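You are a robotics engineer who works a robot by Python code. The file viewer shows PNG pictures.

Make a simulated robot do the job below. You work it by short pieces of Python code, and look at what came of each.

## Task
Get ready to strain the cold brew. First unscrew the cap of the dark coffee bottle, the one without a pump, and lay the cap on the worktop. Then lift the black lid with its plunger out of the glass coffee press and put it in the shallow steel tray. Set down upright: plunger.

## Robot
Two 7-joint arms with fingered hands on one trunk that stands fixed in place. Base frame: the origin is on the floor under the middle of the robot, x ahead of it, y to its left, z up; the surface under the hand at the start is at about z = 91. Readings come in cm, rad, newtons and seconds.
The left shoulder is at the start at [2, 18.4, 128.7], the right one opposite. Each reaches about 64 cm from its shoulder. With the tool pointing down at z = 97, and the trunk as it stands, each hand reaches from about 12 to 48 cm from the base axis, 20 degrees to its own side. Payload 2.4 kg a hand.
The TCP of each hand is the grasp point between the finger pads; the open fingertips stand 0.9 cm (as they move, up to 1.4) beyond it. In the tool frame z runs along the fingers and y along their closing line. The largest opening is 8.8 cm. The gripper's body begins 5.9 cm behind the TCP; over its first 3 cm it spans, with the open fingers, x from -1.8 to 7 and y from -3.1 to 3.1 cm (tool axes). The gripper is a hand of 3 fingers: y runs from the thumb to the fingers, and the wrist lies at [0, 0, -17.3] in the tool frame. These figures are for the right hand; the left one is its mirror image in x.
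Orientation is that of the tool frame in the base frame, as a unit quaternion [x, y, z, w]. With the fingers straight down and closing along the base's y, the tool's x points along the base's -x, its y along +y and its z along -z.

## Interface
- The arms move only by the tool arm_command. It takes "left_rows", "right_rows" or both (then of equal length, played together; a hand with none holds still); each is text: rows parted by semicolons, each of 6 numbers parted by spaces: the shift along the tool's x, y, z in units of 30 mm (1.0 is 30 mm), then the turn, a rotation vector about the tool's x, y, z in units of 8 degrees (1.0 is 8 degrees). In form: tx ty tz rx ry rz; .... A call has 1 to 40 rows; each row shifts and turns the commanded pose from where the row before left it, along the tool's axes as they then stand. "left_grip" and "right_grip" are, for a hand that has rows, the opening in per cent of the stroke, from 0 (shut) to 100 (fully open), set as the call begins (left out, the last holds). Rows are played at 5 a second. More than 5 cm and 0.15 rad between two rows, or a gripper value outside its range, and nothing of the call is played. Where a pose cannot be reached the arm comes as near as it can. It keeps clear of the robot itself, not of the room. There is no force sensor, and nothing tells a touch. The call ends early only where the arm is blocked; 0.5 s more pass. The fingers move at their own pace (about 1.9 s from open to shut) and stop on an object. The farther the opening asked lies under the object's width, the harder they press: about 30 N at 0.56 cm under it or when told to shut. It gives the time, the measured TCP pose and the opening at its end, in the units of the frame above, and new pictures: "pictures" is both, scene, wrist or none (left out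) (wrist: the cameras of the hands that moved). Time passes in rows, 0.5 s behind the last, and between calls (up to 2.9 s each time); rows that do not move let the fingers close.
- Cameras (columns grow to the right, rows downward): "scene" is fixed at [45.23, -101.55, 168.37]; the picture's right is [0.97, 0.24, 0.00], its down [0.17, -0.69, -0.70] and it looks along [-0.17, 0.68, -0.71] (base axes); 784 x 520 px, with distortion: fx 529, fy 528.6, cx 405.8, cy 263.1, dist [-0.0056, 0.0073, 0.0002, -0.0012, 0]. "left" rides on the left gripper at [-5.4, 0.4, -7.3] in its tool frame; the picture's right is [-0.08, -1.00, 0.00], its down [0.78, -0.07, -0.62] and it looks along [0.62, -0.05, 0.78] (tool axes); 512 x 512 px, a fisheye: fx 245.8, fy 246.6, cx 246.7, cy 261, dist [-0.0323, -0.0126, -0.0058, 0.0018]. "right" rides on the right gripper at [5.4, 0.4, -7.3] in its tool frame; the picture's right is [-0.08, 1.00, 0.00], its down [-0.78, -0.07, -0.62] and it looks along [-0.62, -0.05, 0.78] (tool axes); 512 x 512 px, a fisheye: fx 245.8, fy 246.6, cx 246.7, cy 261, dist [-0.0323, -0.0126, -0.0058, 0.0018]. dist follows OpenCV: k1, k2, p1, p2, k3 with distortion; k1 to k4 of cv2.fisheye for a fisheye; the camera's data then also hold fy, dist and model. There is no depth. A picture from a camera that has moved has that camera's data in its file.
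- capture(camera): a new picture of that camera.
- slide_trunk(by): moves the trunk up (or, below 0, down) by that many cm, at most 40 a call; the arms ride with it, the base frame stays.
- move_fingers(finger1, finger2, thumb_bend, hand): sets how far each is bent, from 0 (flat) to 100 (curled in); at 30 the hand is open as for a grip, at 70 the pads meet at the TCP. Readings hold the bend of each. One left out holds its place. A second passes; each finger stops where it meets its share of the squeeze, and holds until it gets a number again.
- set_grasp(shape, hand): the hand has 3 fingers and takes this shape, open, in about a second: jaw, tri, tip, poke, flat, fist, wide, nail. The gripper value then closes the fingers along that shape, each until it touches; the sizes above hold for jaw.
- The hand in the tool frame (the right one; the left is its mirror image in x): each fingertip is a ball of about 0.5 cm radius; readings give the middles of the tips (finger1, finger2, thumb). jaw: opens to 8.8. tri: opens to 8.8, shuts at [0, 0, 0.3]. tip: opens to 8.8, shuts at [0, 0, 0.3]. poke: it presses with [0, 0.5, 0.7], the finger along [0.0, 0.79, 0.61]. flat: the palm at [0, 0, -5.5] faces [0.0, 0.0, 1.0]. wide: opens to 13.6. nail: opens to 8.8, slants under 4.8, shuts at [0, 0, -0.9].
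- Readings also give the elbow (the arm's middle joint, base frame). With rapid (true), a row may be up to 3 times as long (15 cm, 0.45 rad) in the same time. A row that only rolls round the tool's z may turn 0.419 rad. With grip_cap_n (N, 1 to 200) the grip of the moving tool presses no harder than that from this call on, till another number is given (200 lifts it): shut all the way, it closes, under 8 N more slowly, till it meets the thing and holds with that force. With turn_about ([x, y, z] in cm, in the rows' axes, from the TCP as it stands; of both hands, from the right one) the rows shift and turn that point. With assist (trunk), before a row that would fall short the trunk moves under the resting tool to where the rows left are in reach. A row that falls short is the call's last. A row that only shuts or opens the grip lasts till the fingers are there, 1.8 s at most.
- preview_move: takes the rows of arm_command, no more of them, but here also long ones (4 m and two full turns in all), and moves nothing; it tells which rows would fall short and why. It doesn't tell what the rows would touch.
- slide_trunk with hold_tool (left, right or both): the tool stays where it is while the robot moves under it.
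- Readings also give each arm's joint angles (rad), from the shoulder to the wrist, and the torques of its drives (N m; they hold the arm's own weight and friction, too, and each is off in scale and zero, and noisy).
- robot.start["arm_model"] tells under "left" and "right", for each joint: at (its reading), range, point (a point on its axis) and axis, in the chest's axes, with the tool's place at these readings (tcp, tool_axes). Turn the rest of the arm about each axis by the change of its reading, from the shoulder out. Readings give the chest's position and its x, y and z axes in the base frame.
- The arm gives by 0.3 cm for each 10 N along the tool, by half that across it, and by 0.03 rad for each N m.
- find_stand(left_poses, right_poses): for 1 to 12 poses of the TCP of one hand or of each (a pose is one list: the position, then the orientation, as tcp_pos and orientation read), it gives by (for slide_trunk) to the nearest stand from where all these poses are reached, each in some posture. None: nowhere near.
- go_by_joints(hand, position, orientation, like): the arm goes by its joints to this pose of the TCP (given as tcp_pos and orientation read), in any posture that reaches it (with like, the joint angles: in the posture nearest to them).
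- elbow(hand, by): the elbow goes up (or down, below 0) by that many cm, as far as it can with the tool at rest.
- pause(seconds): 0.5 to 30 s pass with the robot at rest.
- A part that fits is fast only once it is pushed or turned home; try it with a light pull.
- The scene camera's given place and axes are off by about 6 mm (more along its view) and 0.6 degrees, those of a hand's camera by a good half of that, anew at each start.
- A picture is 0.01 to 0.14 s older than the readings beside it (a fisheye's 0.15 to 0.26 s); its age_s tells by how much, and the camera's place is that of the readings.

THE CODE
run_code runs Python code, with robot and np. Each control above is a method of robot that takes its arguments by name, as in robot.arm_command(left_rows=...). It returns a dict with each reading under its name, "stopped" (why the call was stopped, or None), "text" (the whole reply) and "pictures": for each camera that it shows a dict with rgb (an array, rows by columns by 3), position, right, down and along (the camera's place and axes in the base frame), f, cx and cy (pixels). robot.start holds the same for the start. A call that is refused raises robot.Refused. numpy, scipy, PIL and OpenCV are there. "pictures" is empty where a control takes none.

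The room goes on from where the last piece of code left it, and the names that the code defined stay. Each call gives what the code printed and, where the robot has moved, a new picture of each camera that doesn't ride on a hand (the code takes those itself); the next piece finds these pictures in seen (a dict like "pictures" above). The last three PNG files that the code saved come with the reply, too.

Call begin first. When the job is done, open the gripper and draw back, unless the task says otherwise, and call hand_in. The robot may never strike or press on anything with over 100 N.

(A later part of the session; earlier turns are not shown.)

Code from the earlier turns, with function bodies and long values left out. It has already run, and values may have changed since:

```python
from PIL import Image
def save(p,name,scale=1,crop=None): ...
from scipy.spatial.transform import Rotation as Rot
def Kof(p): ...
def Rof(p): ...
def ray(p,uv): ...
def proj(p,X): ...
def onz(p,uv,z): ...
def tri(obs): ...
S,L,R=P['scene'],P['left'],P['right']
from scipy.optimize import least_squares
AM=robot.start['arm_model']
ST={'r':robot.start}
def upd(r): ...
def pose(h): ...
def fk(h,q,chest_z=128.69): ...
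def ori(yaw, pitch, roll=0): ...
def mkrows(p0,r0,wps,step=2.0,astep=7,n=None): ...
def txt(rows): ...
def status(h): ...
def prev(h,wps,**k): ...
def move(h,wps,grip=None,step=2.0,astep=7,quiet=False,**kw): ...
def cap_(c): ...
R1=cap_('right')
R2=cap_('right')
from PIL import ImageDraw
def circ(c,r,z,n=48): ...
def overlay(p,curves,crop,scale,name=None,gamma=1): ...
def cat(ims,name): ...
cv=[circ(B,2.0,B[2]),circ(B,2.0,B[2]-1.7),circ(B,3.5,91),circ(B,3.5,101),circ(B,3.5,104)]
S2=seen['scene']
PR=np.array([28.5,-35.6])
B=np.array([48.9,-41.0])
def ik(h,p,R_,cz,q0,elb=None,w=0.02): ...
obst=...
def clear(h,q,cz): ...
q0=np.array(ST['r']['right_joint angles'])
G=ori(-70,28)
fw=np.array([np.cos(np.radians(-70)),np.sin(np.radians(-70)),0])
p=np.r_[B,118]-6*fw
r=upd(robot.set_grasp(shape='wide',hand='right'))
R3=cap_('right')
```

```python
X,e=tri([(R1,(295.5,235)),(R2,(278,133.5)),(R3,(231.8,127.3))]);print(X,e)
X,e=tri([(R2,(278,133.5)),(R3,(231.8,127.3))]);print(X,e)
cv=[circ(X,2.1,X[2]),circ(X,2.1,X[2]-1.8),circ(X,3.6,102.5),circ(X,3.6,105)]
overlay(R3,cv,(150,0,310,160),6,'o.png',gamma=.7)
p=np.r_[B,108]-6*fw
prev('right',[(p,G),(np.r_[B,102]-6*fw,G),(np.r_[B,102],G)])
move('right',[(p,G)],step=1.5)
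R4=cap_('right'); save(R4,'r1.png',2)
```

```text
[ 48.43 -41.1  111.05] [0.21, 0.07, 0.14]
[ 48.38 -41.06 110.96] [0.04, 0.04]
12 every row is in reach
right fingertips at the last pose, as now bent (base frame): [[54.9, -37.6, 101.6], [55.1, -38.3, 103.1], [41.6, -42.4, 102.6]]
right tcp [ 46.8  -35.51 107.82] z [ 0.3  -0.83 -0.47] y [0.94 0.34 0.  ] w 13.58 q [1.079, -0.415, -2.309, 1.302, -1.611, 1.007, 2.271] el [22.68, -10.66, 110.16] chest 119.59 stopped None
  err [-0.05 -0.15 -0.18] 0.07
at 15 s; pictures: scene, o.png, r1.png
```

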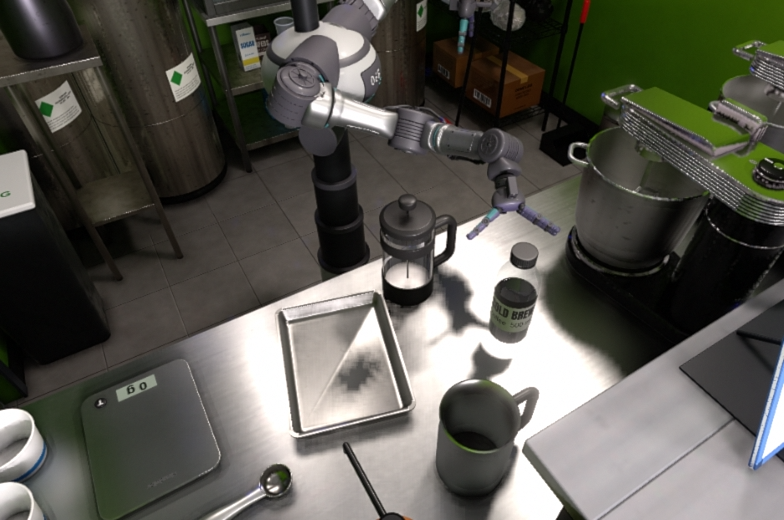

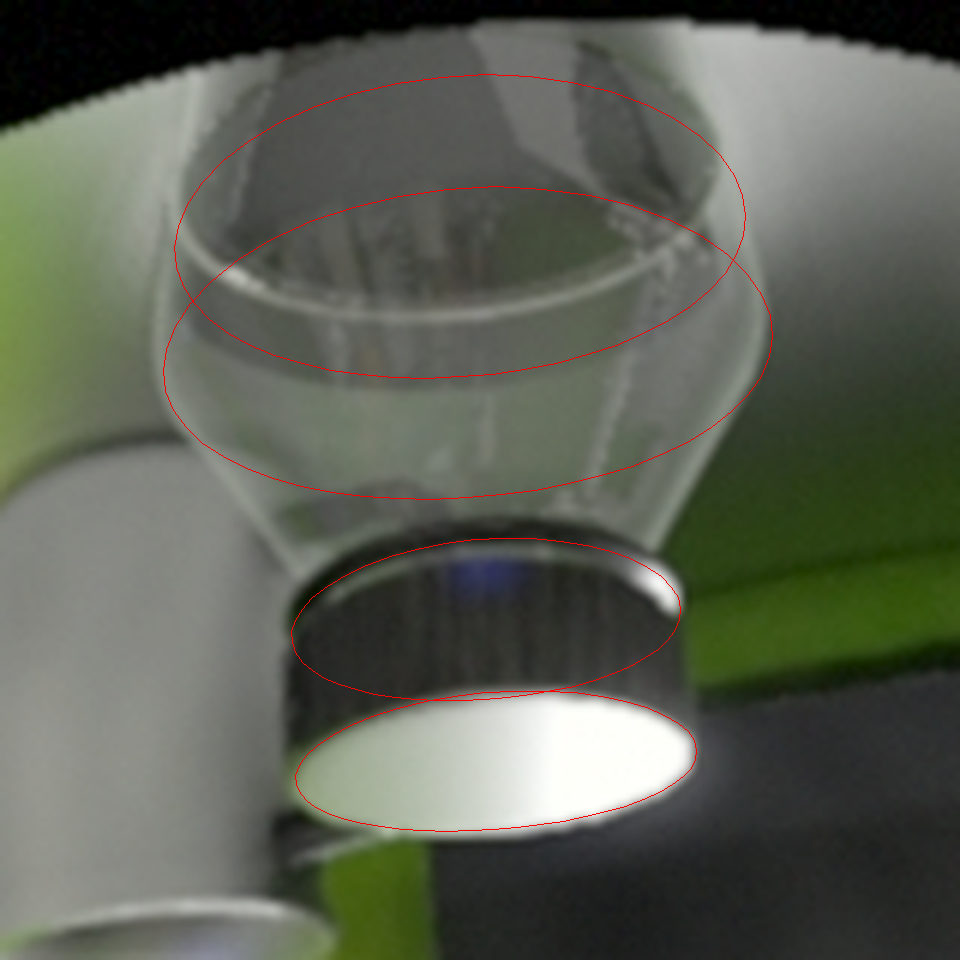

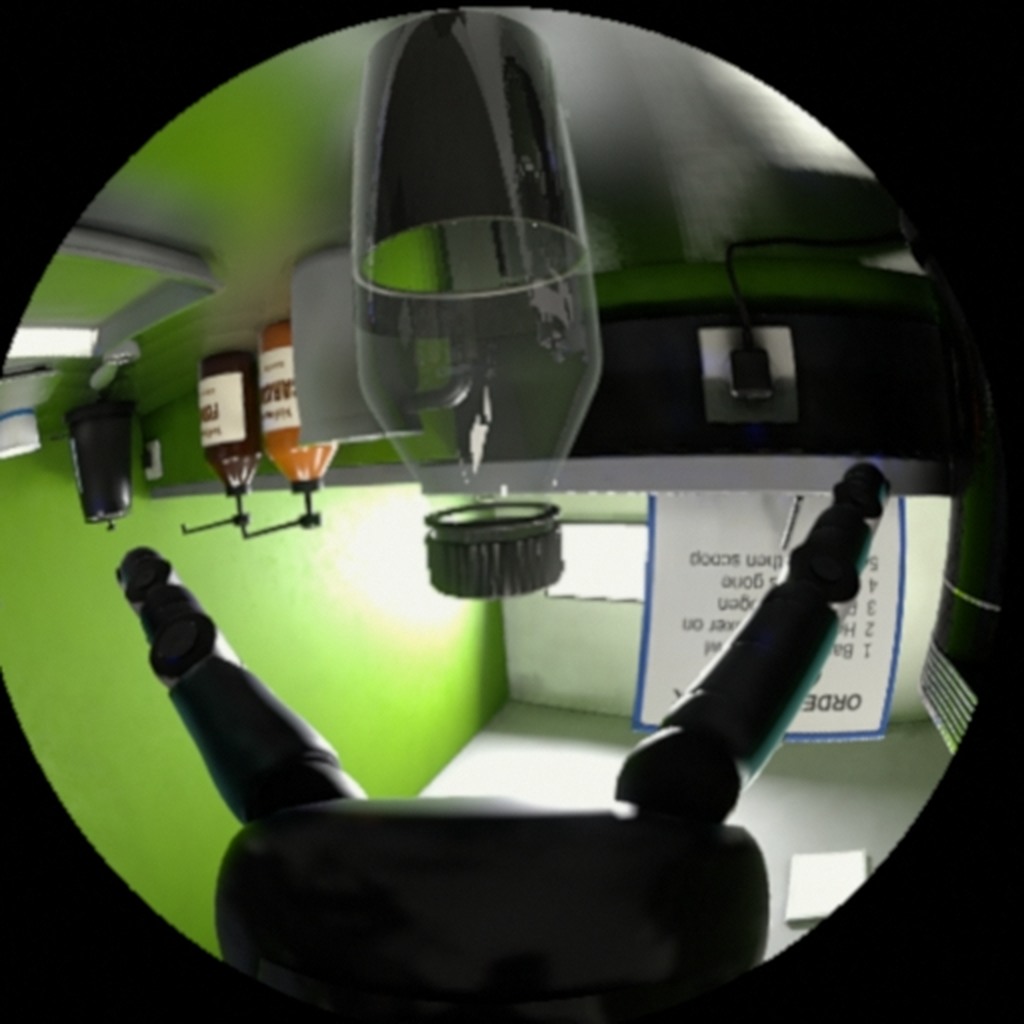

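```python
B=np.array([48.35,-41.05])
cv=[circ(B,2.1,111),circ(B,2.1,109.4),circ(B,3.65,101.2),circ(B,3.65,104.7),circ(B,3.65,91)]
overlay(R4,cv,(150,0,330,320),3,'o.png',gamma=.7)
move('right',[(np.r_[B,103]-6*fw,G),(np.r_[B,101.5]-3*fw,G)],step=1.2,grip=85)
R5=cap_('right'); overlay(R5,cv,(0,0,512,512),2,'r1.png',gamma=.7)
print(ST['r']['right_fingertips'])
```

```text
right tcp [ 47.27 -38.13 101.48] z [ 0.3  -0.83 -0.47] y [0.94 0.34 0.  ] w 11.76 q [0.991, -0.298, -2.262, 1.136, -1.602, 0.894, 2.435] el [22.61, -13.36, 108.07] chest 119.58 stopped None
  err [-0.05  0.1  -0.02] 0.14
[[0.76, 6.26, -0.57], [-0.78, 6.35, -0.45], [0.03, -6.31, -0.6]]
at 17 s; pictures: scene, o.png, r1.png
```

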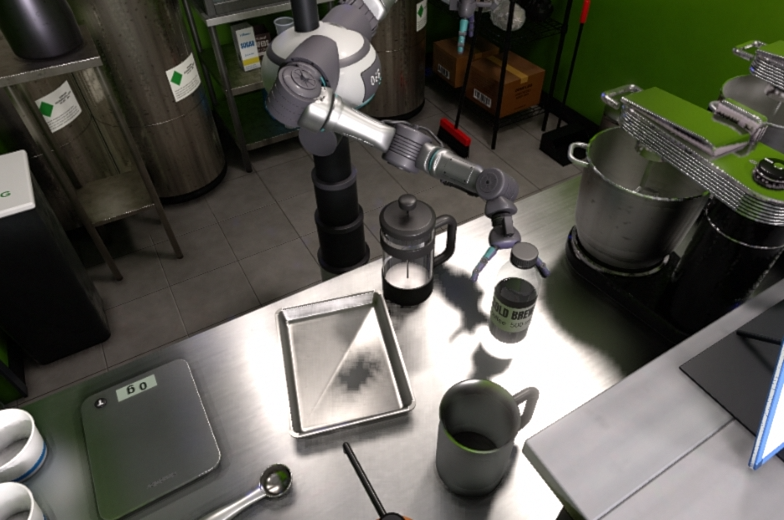

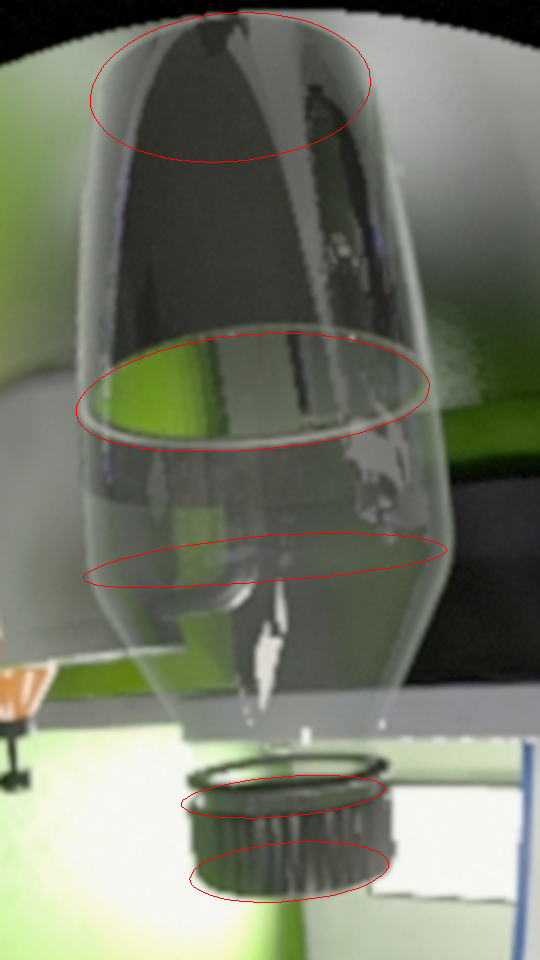

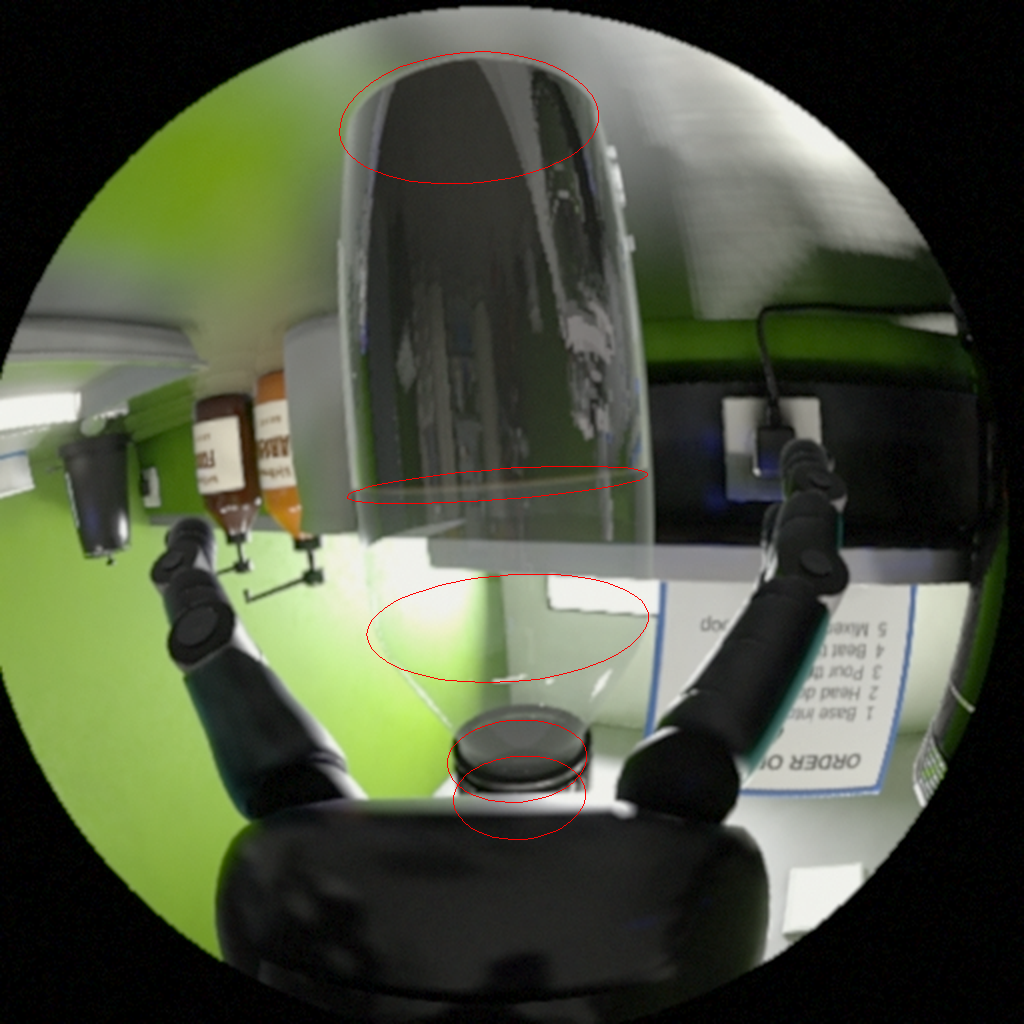

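```python
B=np.array([48.42,-41.05])
def hold(h,grip,n=5,**kw):
    r=upd(robot.arm_command(**{h+'_rows':'; '.join(['0 0 0 0 0 0']*n),h+'_grip':grip},**kw))
    print('w',r[h+'_gripper_width'],'tips',r[h+'_fingertips'],'bend',r[h+'_bend'],r['stopped']); return r
move('right',[(np.r_[B,101.7]+0.2*fw,G)],step=0.7)
hold('right',62)
R6=cap_('right'); 
hold('right',0,8)
status('right')
R7=cap_('right'); cat([overlay(R6,[],(0,0,512,512),1.6,gamma=.7),overlay(R7,[],(0,0,512,512),1.6,gamma=.7)],'r1.png')
save(cap_('scene'),'s.png',5,(420,170,600,370))
```

```text
right tcp [ 48.47 -41.26 101.71] z [ 0.31 -0.83 -0.47] y [0.94 0.35 0.  ] w 11.76 q [1.051, -0.173, -2.239, 0.979, -1.59, 0.864, 2.456] el [24.02, -16.23, 109.0] chest 119.58 stopped None
  err [-0.02 -0.02  0.01] 0.42
w 8.37 tips [[0.83, 4.74, 0.23], [-0.85, 4.91, 0.22], [-0.01, -4.85, 0.29]] bend [32.0, 31.0, 32.0] None
w 6.33 tips [[0.75, 3.77, 0.39], [-0.76, 3.85, 0.5], [0.0, -3.61, 0.31]] bend [40.0, 40.0, 46.0] None
right tcp [ 48.44 -41.31 101.81] z [ 0.31 -0.83 -0.47] y [ 0.94  0.35 -0.  ] w 6.33 q [1.052, -0.171, -2.241, 0.977, -1.593, 0.866, 2.457] el [23.5, -16.42, 108.92] chest 119.58 stopped None
at 24 s; pictures: scene, r1.png, s.png
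```

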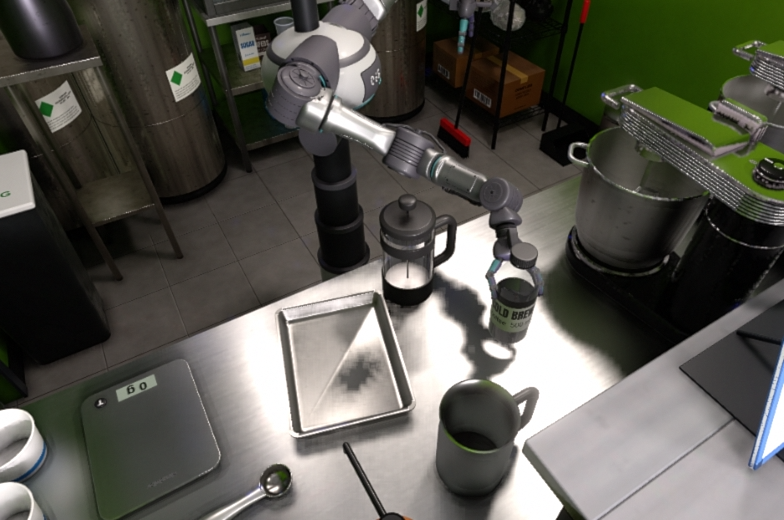

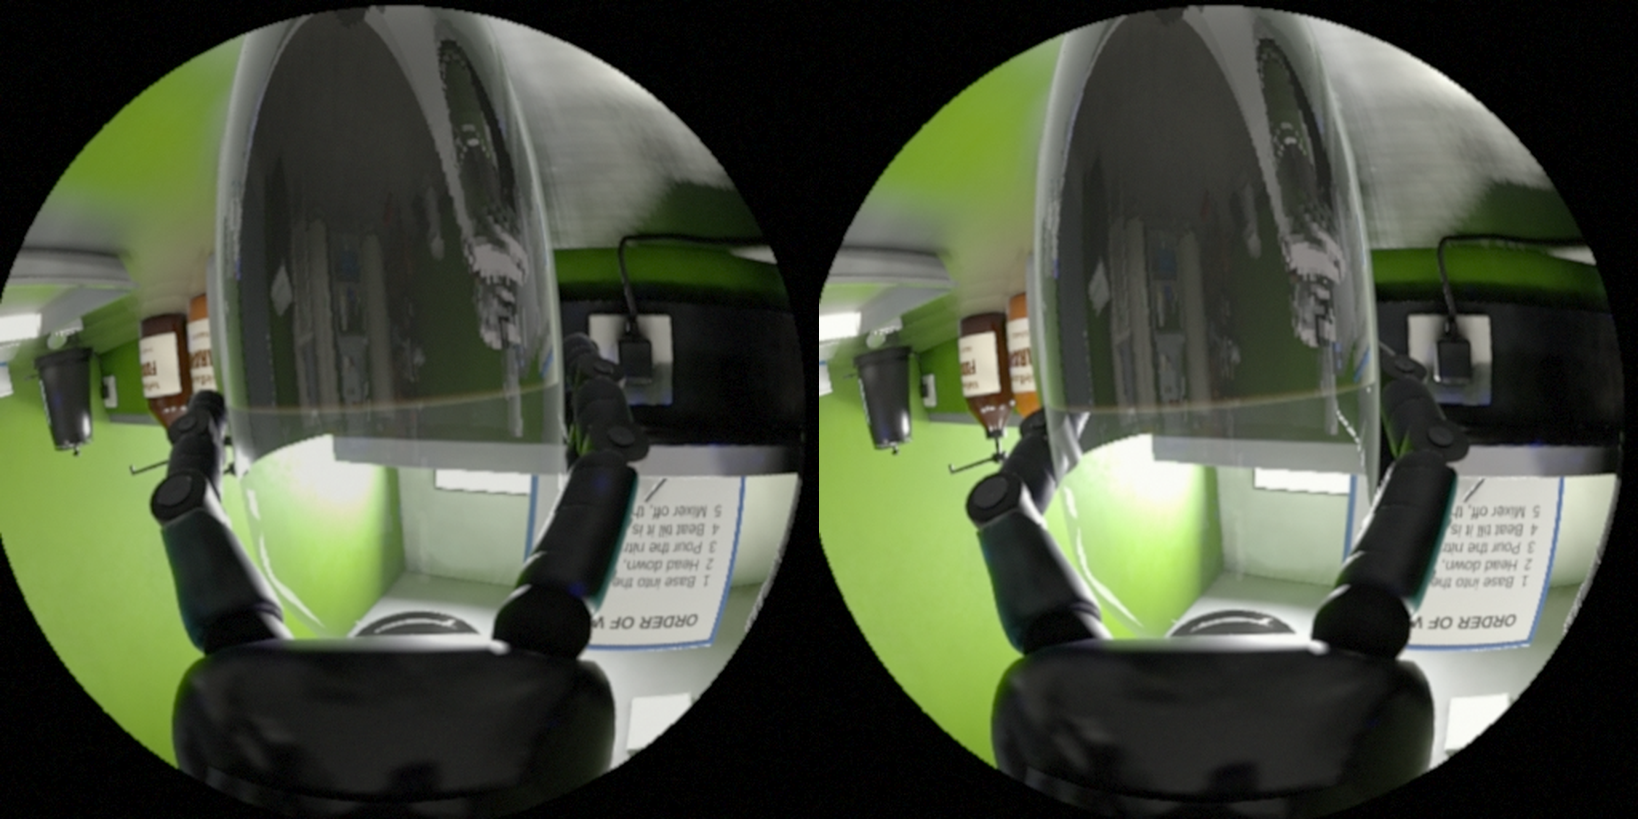

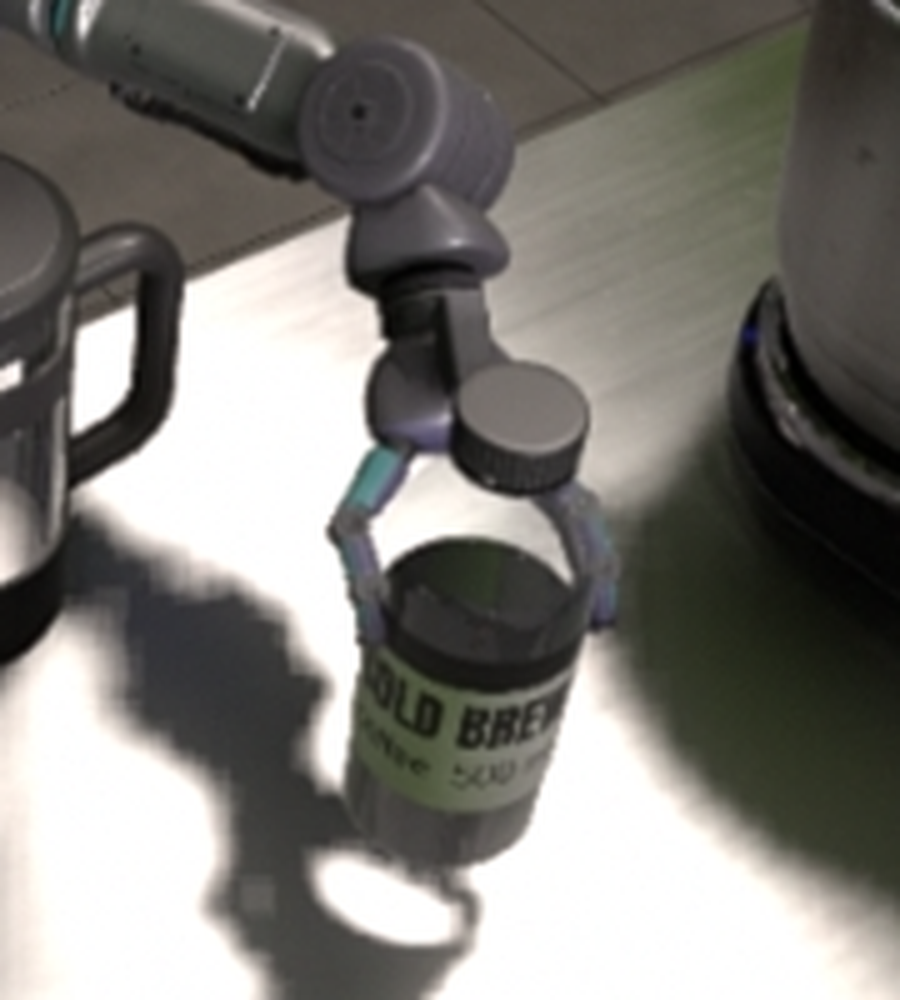

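```python
GB=np.r_[B,101.7]+0.2*fw
t0=ST['r']['right_joint torques']
move('right',[(GB+[0,0,2.5],G)],step=0.5)
print(t0,ST['r']['right_joint torques'],ST['r']['right_fingertips'])
R8=cap_('right'); cat([overlay(R7,[],(0,0,512,512),1.6,gamma=.7),overlay(R8,[],(0,0,512,512),1.6,gamma=.7)],'r1.png')
save(cap_('scene'),'s.png',5,(420,170,600,370))
```

```text
right tcp [ 48.61 -41.1  104.23] z [ 0.3  -0.83 -0.47] y [ 0.94  0.34 -0.  ] w 6.27 q [1.103, -0.187, -2.239, 1.007, -1.595, 0.902, 2.402] el [24.01, -15.79, 110.21] chest 119.58 stopped None
  err [0.12 0.14 0.03] 0.13
[7.48, 0.47, -1.55, 1.33, 0.0, -0.23, 0.11] [9.39, 0.54, -3.07, 2.17, -0.59, -0.72, 0.06] [[0.82, 3.94, 0.32], [-0.76, 3.85, 0.5], [-0.01, -3.55, 0.3]]
at 25 s; pictures: scene, r1.png, s.png
```

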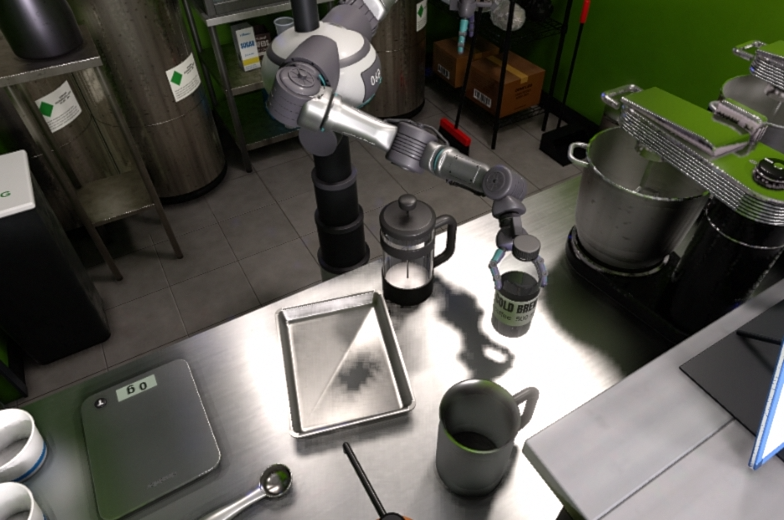

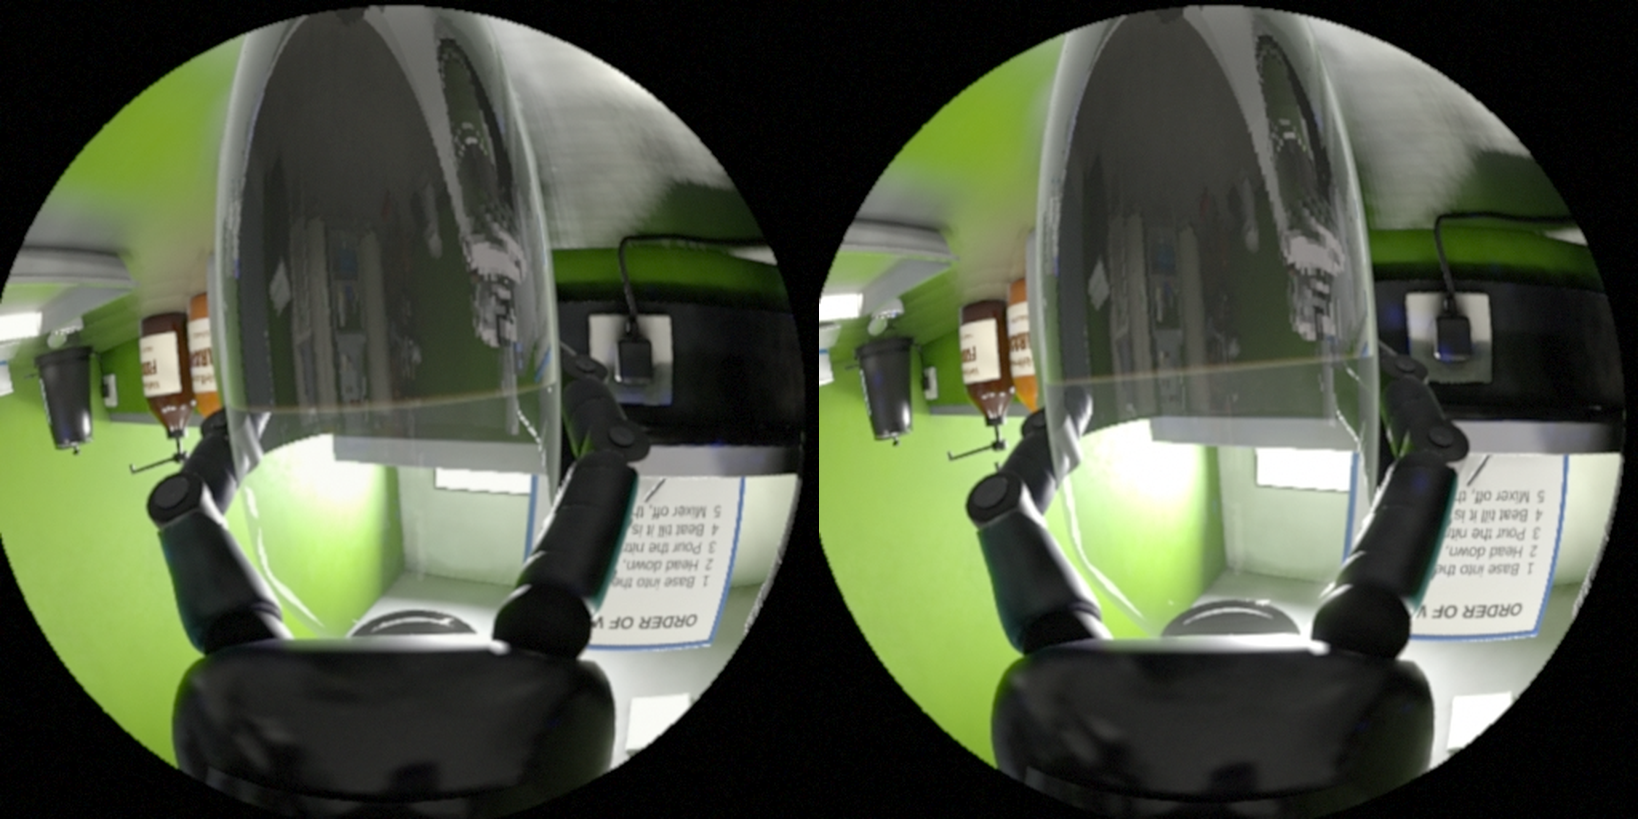

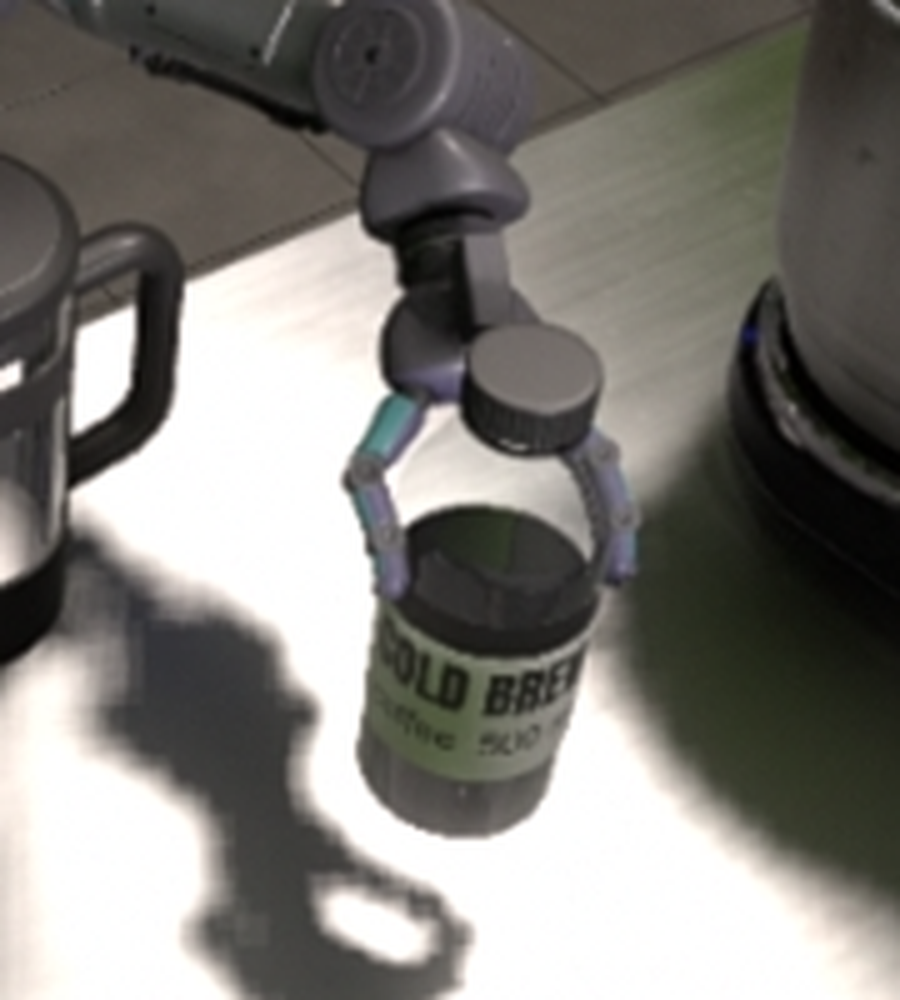

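```python
r=upd(robot.pause(seconds=2)); print(r['right_fingertips'],r['right_gripper_width'],r['right_joint torques'])
R9=cap_('right'); cat([overlay(x,[],(110,180,400,430),2,gamma=.7) for x in (R7,R8,R9)],'r1.png')
W=np.array([43.,-18.5])
prev('right',[([47.5,-30,104.2],ori(-62,28)),(np.r_[W,104.2],ori(-40,28))])
print(robot.find_stand(left_poses=[list(np.r_[W,98])+list(ori(-42,5).as_quat())],right_poses=[list(np.r_[W,110])+list(ori(0,90).as_quat()),list(np.r_[W,116])+list(ori(0,90).as_quat())])['text'])
```

```text
[[0.82, 3.94, 0.32], [-0.76, 3.85, 0.5], [-0.01, -3.55, 0.3]] 6.2 [9.42, 0.68, -2.81, 2.15, -0.49, -0.59, 0.06]
13 right hand would fall short: row 5, 6, 7, 8, 9, 10, 11, 12, 13 (row 5: the arm would meet the robot's body; short by 0.6 cm and 0.0 rad; another posture of the arm reaches the last pose; with assist the robot looks for a place from which the rows are in reach)
right fingertips at the last pose, as now bent (base frame): [[45.4, -15.5, 103.4], [46.0, -16.1, 104.7], [40.9, -21.3, 104.1]]
by: 0.0
at 27 s; pictures: scene, r1.png
```

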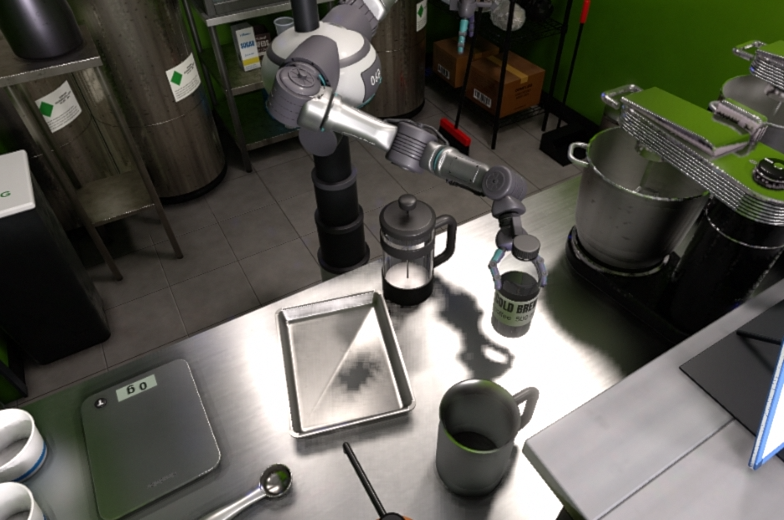

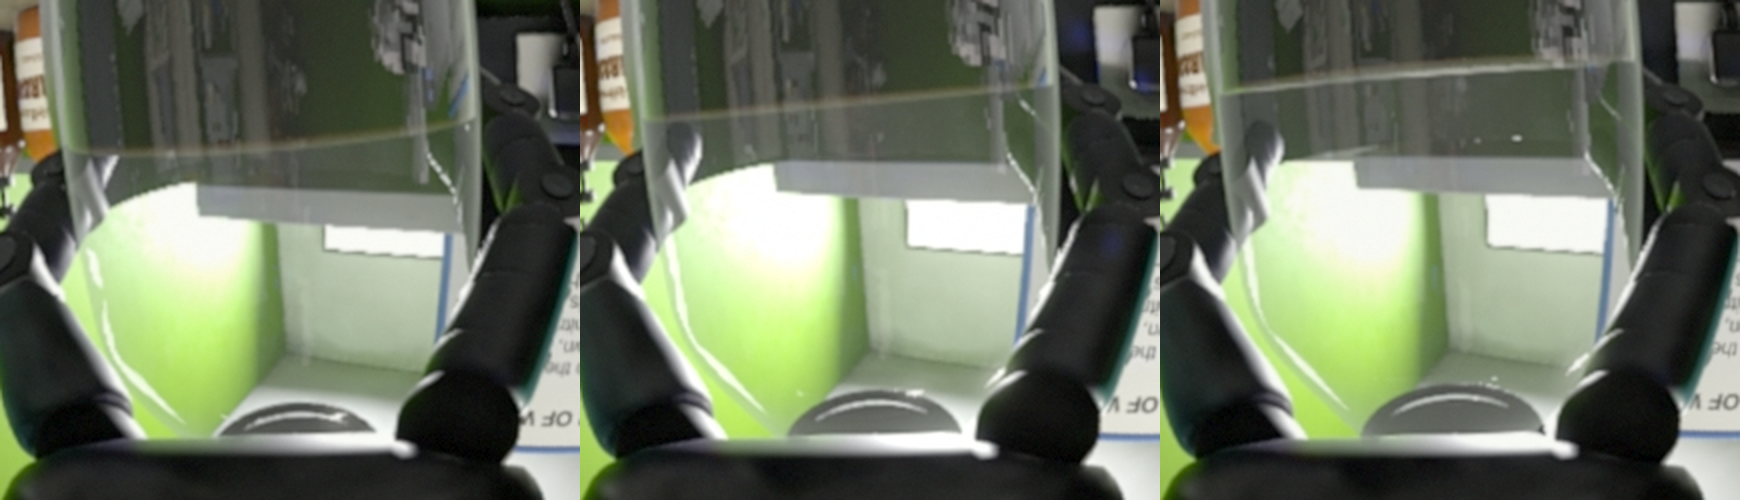

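```python
R10=cap_('right'); S10=cap_('scene')
move('right',[(GB+[0,0,0.9],G)],step=0.5)
print(ST['r']['right_joint torques'],ST['r']['time_s'])
R11=cap_('right'); S11=cap_('scene')
cat([overlay(x,[],(110,180,400,430),2,gamma=.7) for x in (R9,R10,R11)],'r1.png')
cat([overlay(x,[],(470,220,560,370),6) for x in (S,S10,S11)],'s.png')
```

```text
right tcp [ 48.34 -41.29 102.84] z [ 0.3  -0.83 -0.47] y [0.94 0.34 0.01] w 6.22 q [1.07, -0.187, -2.232, 1.011, -1.592, 0.874, 2.428] el [23.8, -15.9, 109.29] chest 119.58 stopped None
  err [-0.15 -0.05  0.24] 0.42
[9.0, 0.4, -2.8, 2.4, -0.43, -0.59, 0.01] 28.6
at 29 s; pictures: scene, r1.png, s.png
```

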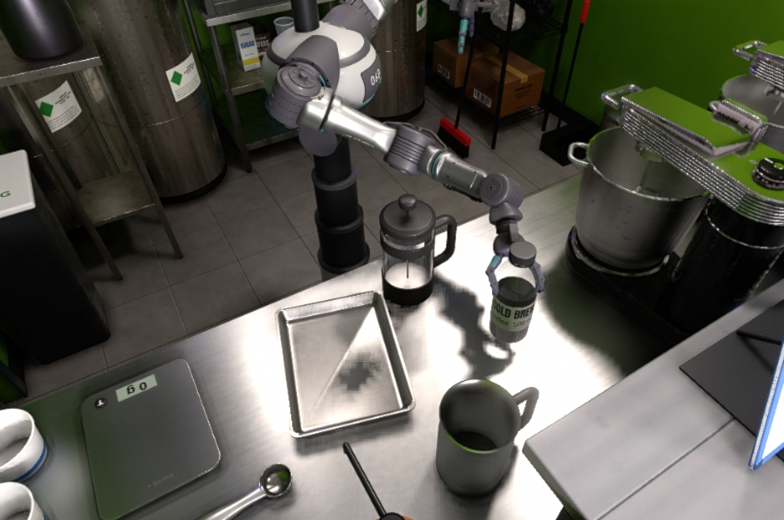

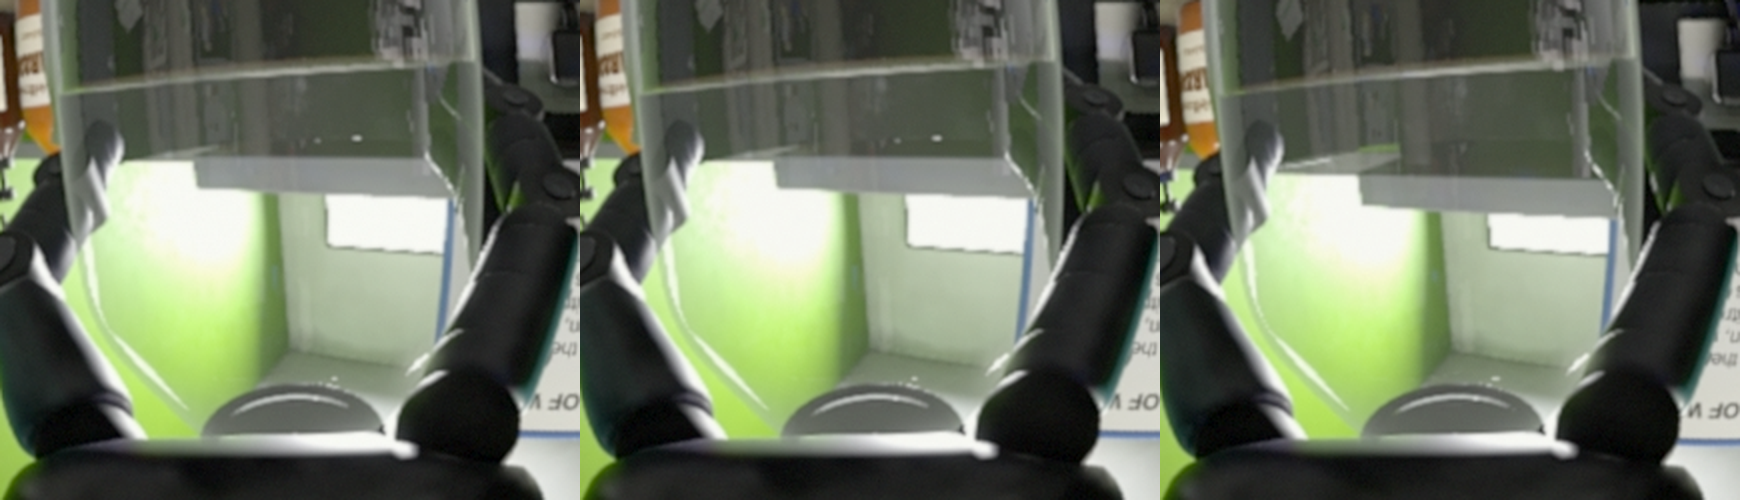

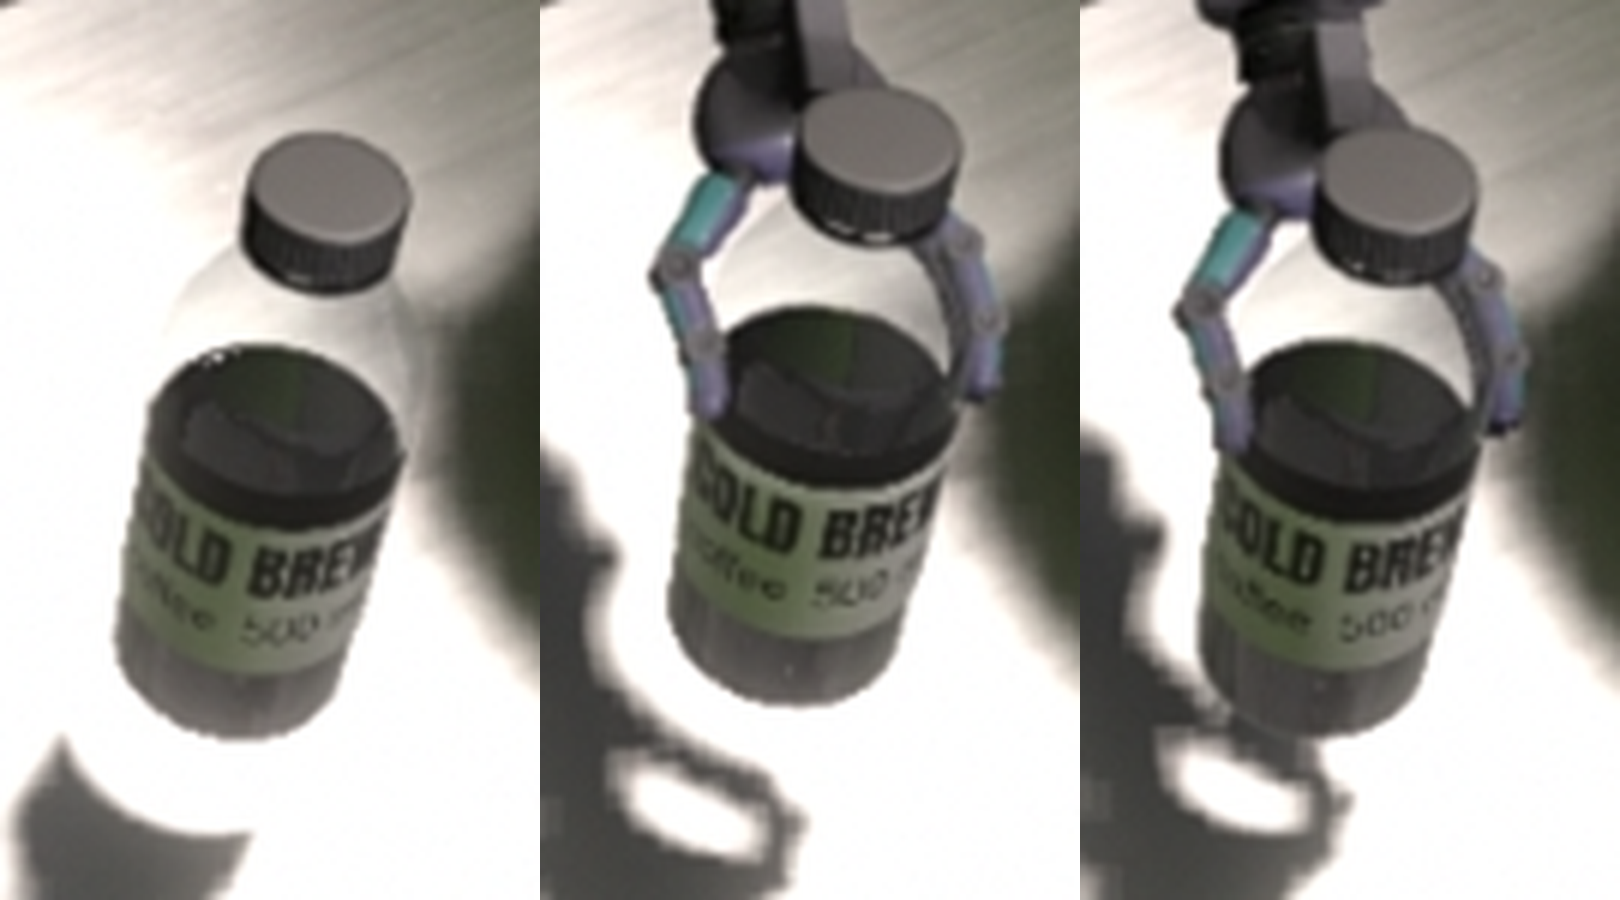

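```python
z=104.5
for wps in [
 [([48.4,-41,z],G),([48,-32,z],ori(-50,28)),([46,-25,z],ori(-30,28)),(np.r_[W,z],ori(-10,28))],
 [([48.4,-41,z],G),([49,-35,z],ori(-50,28)),([48,-28,z],ori(-28,28)),([46,-22,z],ori(-10,28)),(np.r_[W,z],ori(0,28))],
 ]:
    prev('right',wps)
```

```text
14 right hand would fall short: row 6, 7, 8, 9, 10, 11, 12, 13, 14 (row 6: the arm would meet the robot's body; short by 0.7 cm and 0.035 rad; another posture of the arm reaches the last pose; with assist the robot looks for a place from which the rows are in reach)
right fingertips at the last pose, as now bent (base frame): [[43.6, -14.6, 103.4], [44.5, -14.8, 104.8], [42.7, -21.9, 104.2]]
16 right hand would fall short: row 8, 9, 10, 11, 12, 13, 14, 15, 16 (row 8: the arm would meet the robot's body; short by 1.8 cm and 0.105 rad; another posture of the arm reaches the last pose; with assist the robot looks for a place from which the rows are in reach)
right fingertips at the last pose, as now bent (base frame): [[43.0, -14.5, 103.4], [43.8, -14.6, 104.8], [43.3, -21.9, 104.2]]
at 29 s; pictures: scene
```

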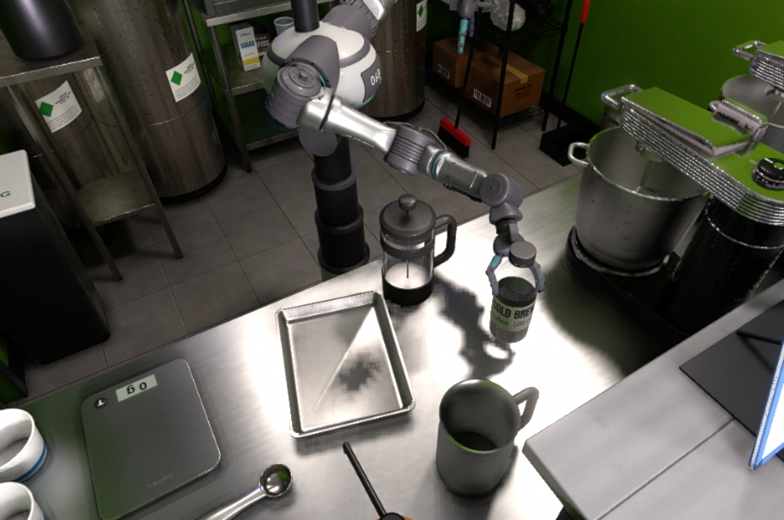

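```python
move('right',[(GB+[0,0,0.55],G)],step=0.5)
print(ST['r']['right_joint torques'])
p,R_=pose('right'); q0=np.array(ST['r']['right_joint angles']); cz=119.58
t,M,pts=fk('right',q0,cz); sh,el,wr=pts[1],pts[3],pts[5]
ax=(wr-sh)/np.linalg.norm(wr-sh)
for sgn in (1,-1):
    q=q0.copy()
    for a in range(0,181,15):
        e=sh+Rot.from_rotvec(ax*np.radians(a*sgn)).apply(el-sh)
        q,err=ik('right',p,R_,cz,q,elb=e,w=0.001)
        print(a*sgn,q,round(err,2),fk('right',q,cz)[2][3],round(clear('right',q,cz),1))
```

```text
right tcp [ 48.58 -41.26 102.73] z [ 0.31 -0.83 -0.46] y [ 0.94  0.35 -0.01] w 6.22 q [1.07, -0.175, -2.238, 0.979, -1.604, 0.871, 2.445] el [23.98, -16.4, 109.27] chest 119.6 stopped None
  err [ 0.09 -0.02  0.48] 0.57
[4.54, -0.51, 0.38, -0.75, 0.62, 0.53, 0.13]
0 [ 1.07 -0.18 -2.24  0.98 -1.6   0.87  2.45] 0.0 [ 23.73 -16.38 109.53] 6.5
15 [ 1.17 -0.24 -1.99  0.98 -1.85  0.75  2.47] 0.0 [ 24.34 -15.25 111.35] 7.1
30 [ 1.29 -0.27 -1.72  0.98 -2.15  0.63  2.56] 0.0 [ 24.91 -14.65 113.42] 7.6
45 [ 1.41 -0.27 -1.45  0.98 -2.51  0.54  2.72] 0.0 [ 25.38 -14.62 115.6 ] 8.0
60 [ 1.51 -0.25 -1.24  0.98 -2.85  0.49  2.9 ] 0.0 [ 25.67 -14.99 117.29] 8.2
75 [ 1.51 -0.25 -1.24  0.98 -2.85  0.49  2.9 ] 0.01 [ 25.67 -15.   117.3 ] 8.2
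90 [ 1.51 -0.25 -1.24  0.98 -2.85  0.49  2.9 ] 0.02 [ 25.67 -15.   117.3 ] 8.2
105 [ 1.51 -0.25 -1.24  0.98 -2.85  0.49  2.9 ] 0.02 [ 25.67 -15.01 117.31] 8.2
120 [ 1.51 -0.25 -1.24  0.98 -2.85  0.49  2.9 ] 0.03 [ 25.67 -15.02 117.31] 8.2
135 [ 1.51 -0.25 -1.24  0.98 -2.85  0.49  2.9 ] 0.03 [ 25.68 -15.04 117.3 ] 8.2
150 [ 1.51 -0.25 -1.24  0.98 -2.85  0.49  2.9 ] 0.04 [ 25.68 -15.05 117.3 ] 8.2
165 [ 1.51 -0.25 -1.24  0.98 -2.85  0.49  2.9 ] 0.05 [ 25.68 -15.06 117.29] 8.2
180 [ 1.51 -0.25 -1.24  0.97 -2.85  0.5   2.9 ] 0.05 [ 25.68 -15.07 117.28] 8.2
0 [ 1.07 -0.18 -2.24  0.98 -1.6   0.87  2.45] 0.0 [ 23.73 -16.38 109.53] 6.5
-15 [ 0.98 -0.09 -2.49  0.98 -1.38  1.    2.46] 0.0 [ 23.1  -17.95 108.08] 5.9
-30 [ 0.96 -0.06 -2.56  0.98 -1.32  1.04  2.47] 0.0 [ 22.93 -18.46 107.75] 5.7
-45 [ 0.97 -0.06 -2.56  0.98 -1.32  1.04  2.47] 0.01 [ 22.93 -18.47 107.75] 5.7
-60 [ 0.97 -0.06 -2.56  0.98 -1.32  1.04  2.47] 0.01 [ 22.93 -18.47 107.76] 5.7
-75 [ 0.97 -0.06 -2.56  0.98 -1.32  1.04  2.47] 0.02 [ 22.94 -18.48 107.77] 5.7
-90 [ 0.97 -0.06 -2.56  0.98 -1.32  1.04  2.47] 0.03 [ 22.94 -18.49 107.78] 5.7
-105 [ 0.97 -0.06 -2.56  0.98 -1.32  1.04  2.47] 0.03 [ 22.95 -18.5  107.79] 5.7
-120 [ 0.97 -0.06 -2.56  0.97 -1.32  1.04  2.47] 0.04 [ 22.96 -18.51 107.8 ] 5.7
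-135 [ 0.97 -0.06 -2.56  0.97 -1.32  1.04  2.47] 0.05 [ 22.96 -18.51 107.82] 5.7
-150 [ 0.97 -0.06 -2.56  0.97 -1.32  1.04  2.47] 0.06 [ 22.97 -18.52 107.83] 5.7
-165 [ 0.97 -0.06 -2.56  0.97 -1.32  1.04  2.47] 0.06 [ 22.98 -18.53 107.84] 5.7
-180 [ 0.97 -0.06 -2.56  0.97 -1.32  1.04  2.47] 0.07 [ 22.98 -18.53 107.85] 5.7
at 29 s; pictures: scene
```

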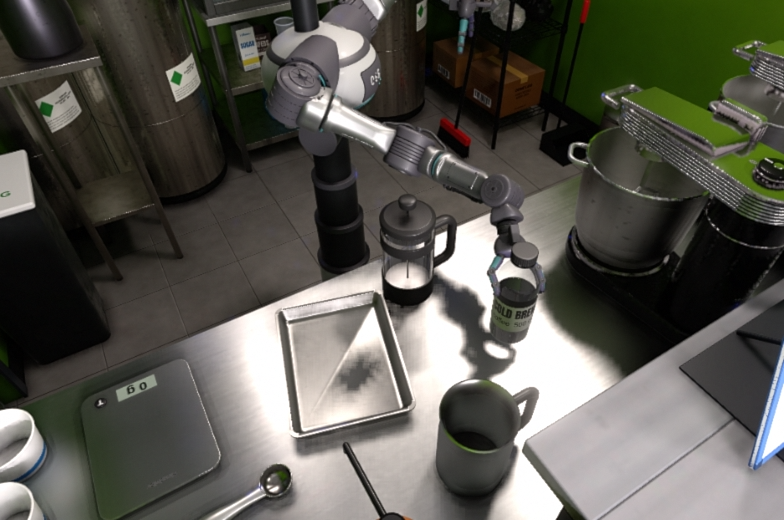

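```python
Rc=cap_('right'); p,R_=pose('right')
tips=[p+R_.apply(t) for t in ST['r']['right_fingertips']]
print(np.array(tips), [np.linalg.norm(t[:2]-B) for t in tips])
cv=[circ(B,2.1,111),circ(B,2.1,109.4),circ(B,3.7,101.2),circ(B,3.7,104.7),circ(B,3.7,97)]+[[t] for t in tips]
overlay(Rc,cv,(60,80,440,430),3,'r1.png',gamma=.6)
```

```text
[[ 52.24 -39.81 101.83]
 [ 52.47 -40.67 103.15]
 [ 45.34 -42.74 102.62]] [np.float64(4.015732260460675), np.float64(4.066761101016093), np.float64(3.512504802114712)]
at 29 s; pictures: r1.png
```

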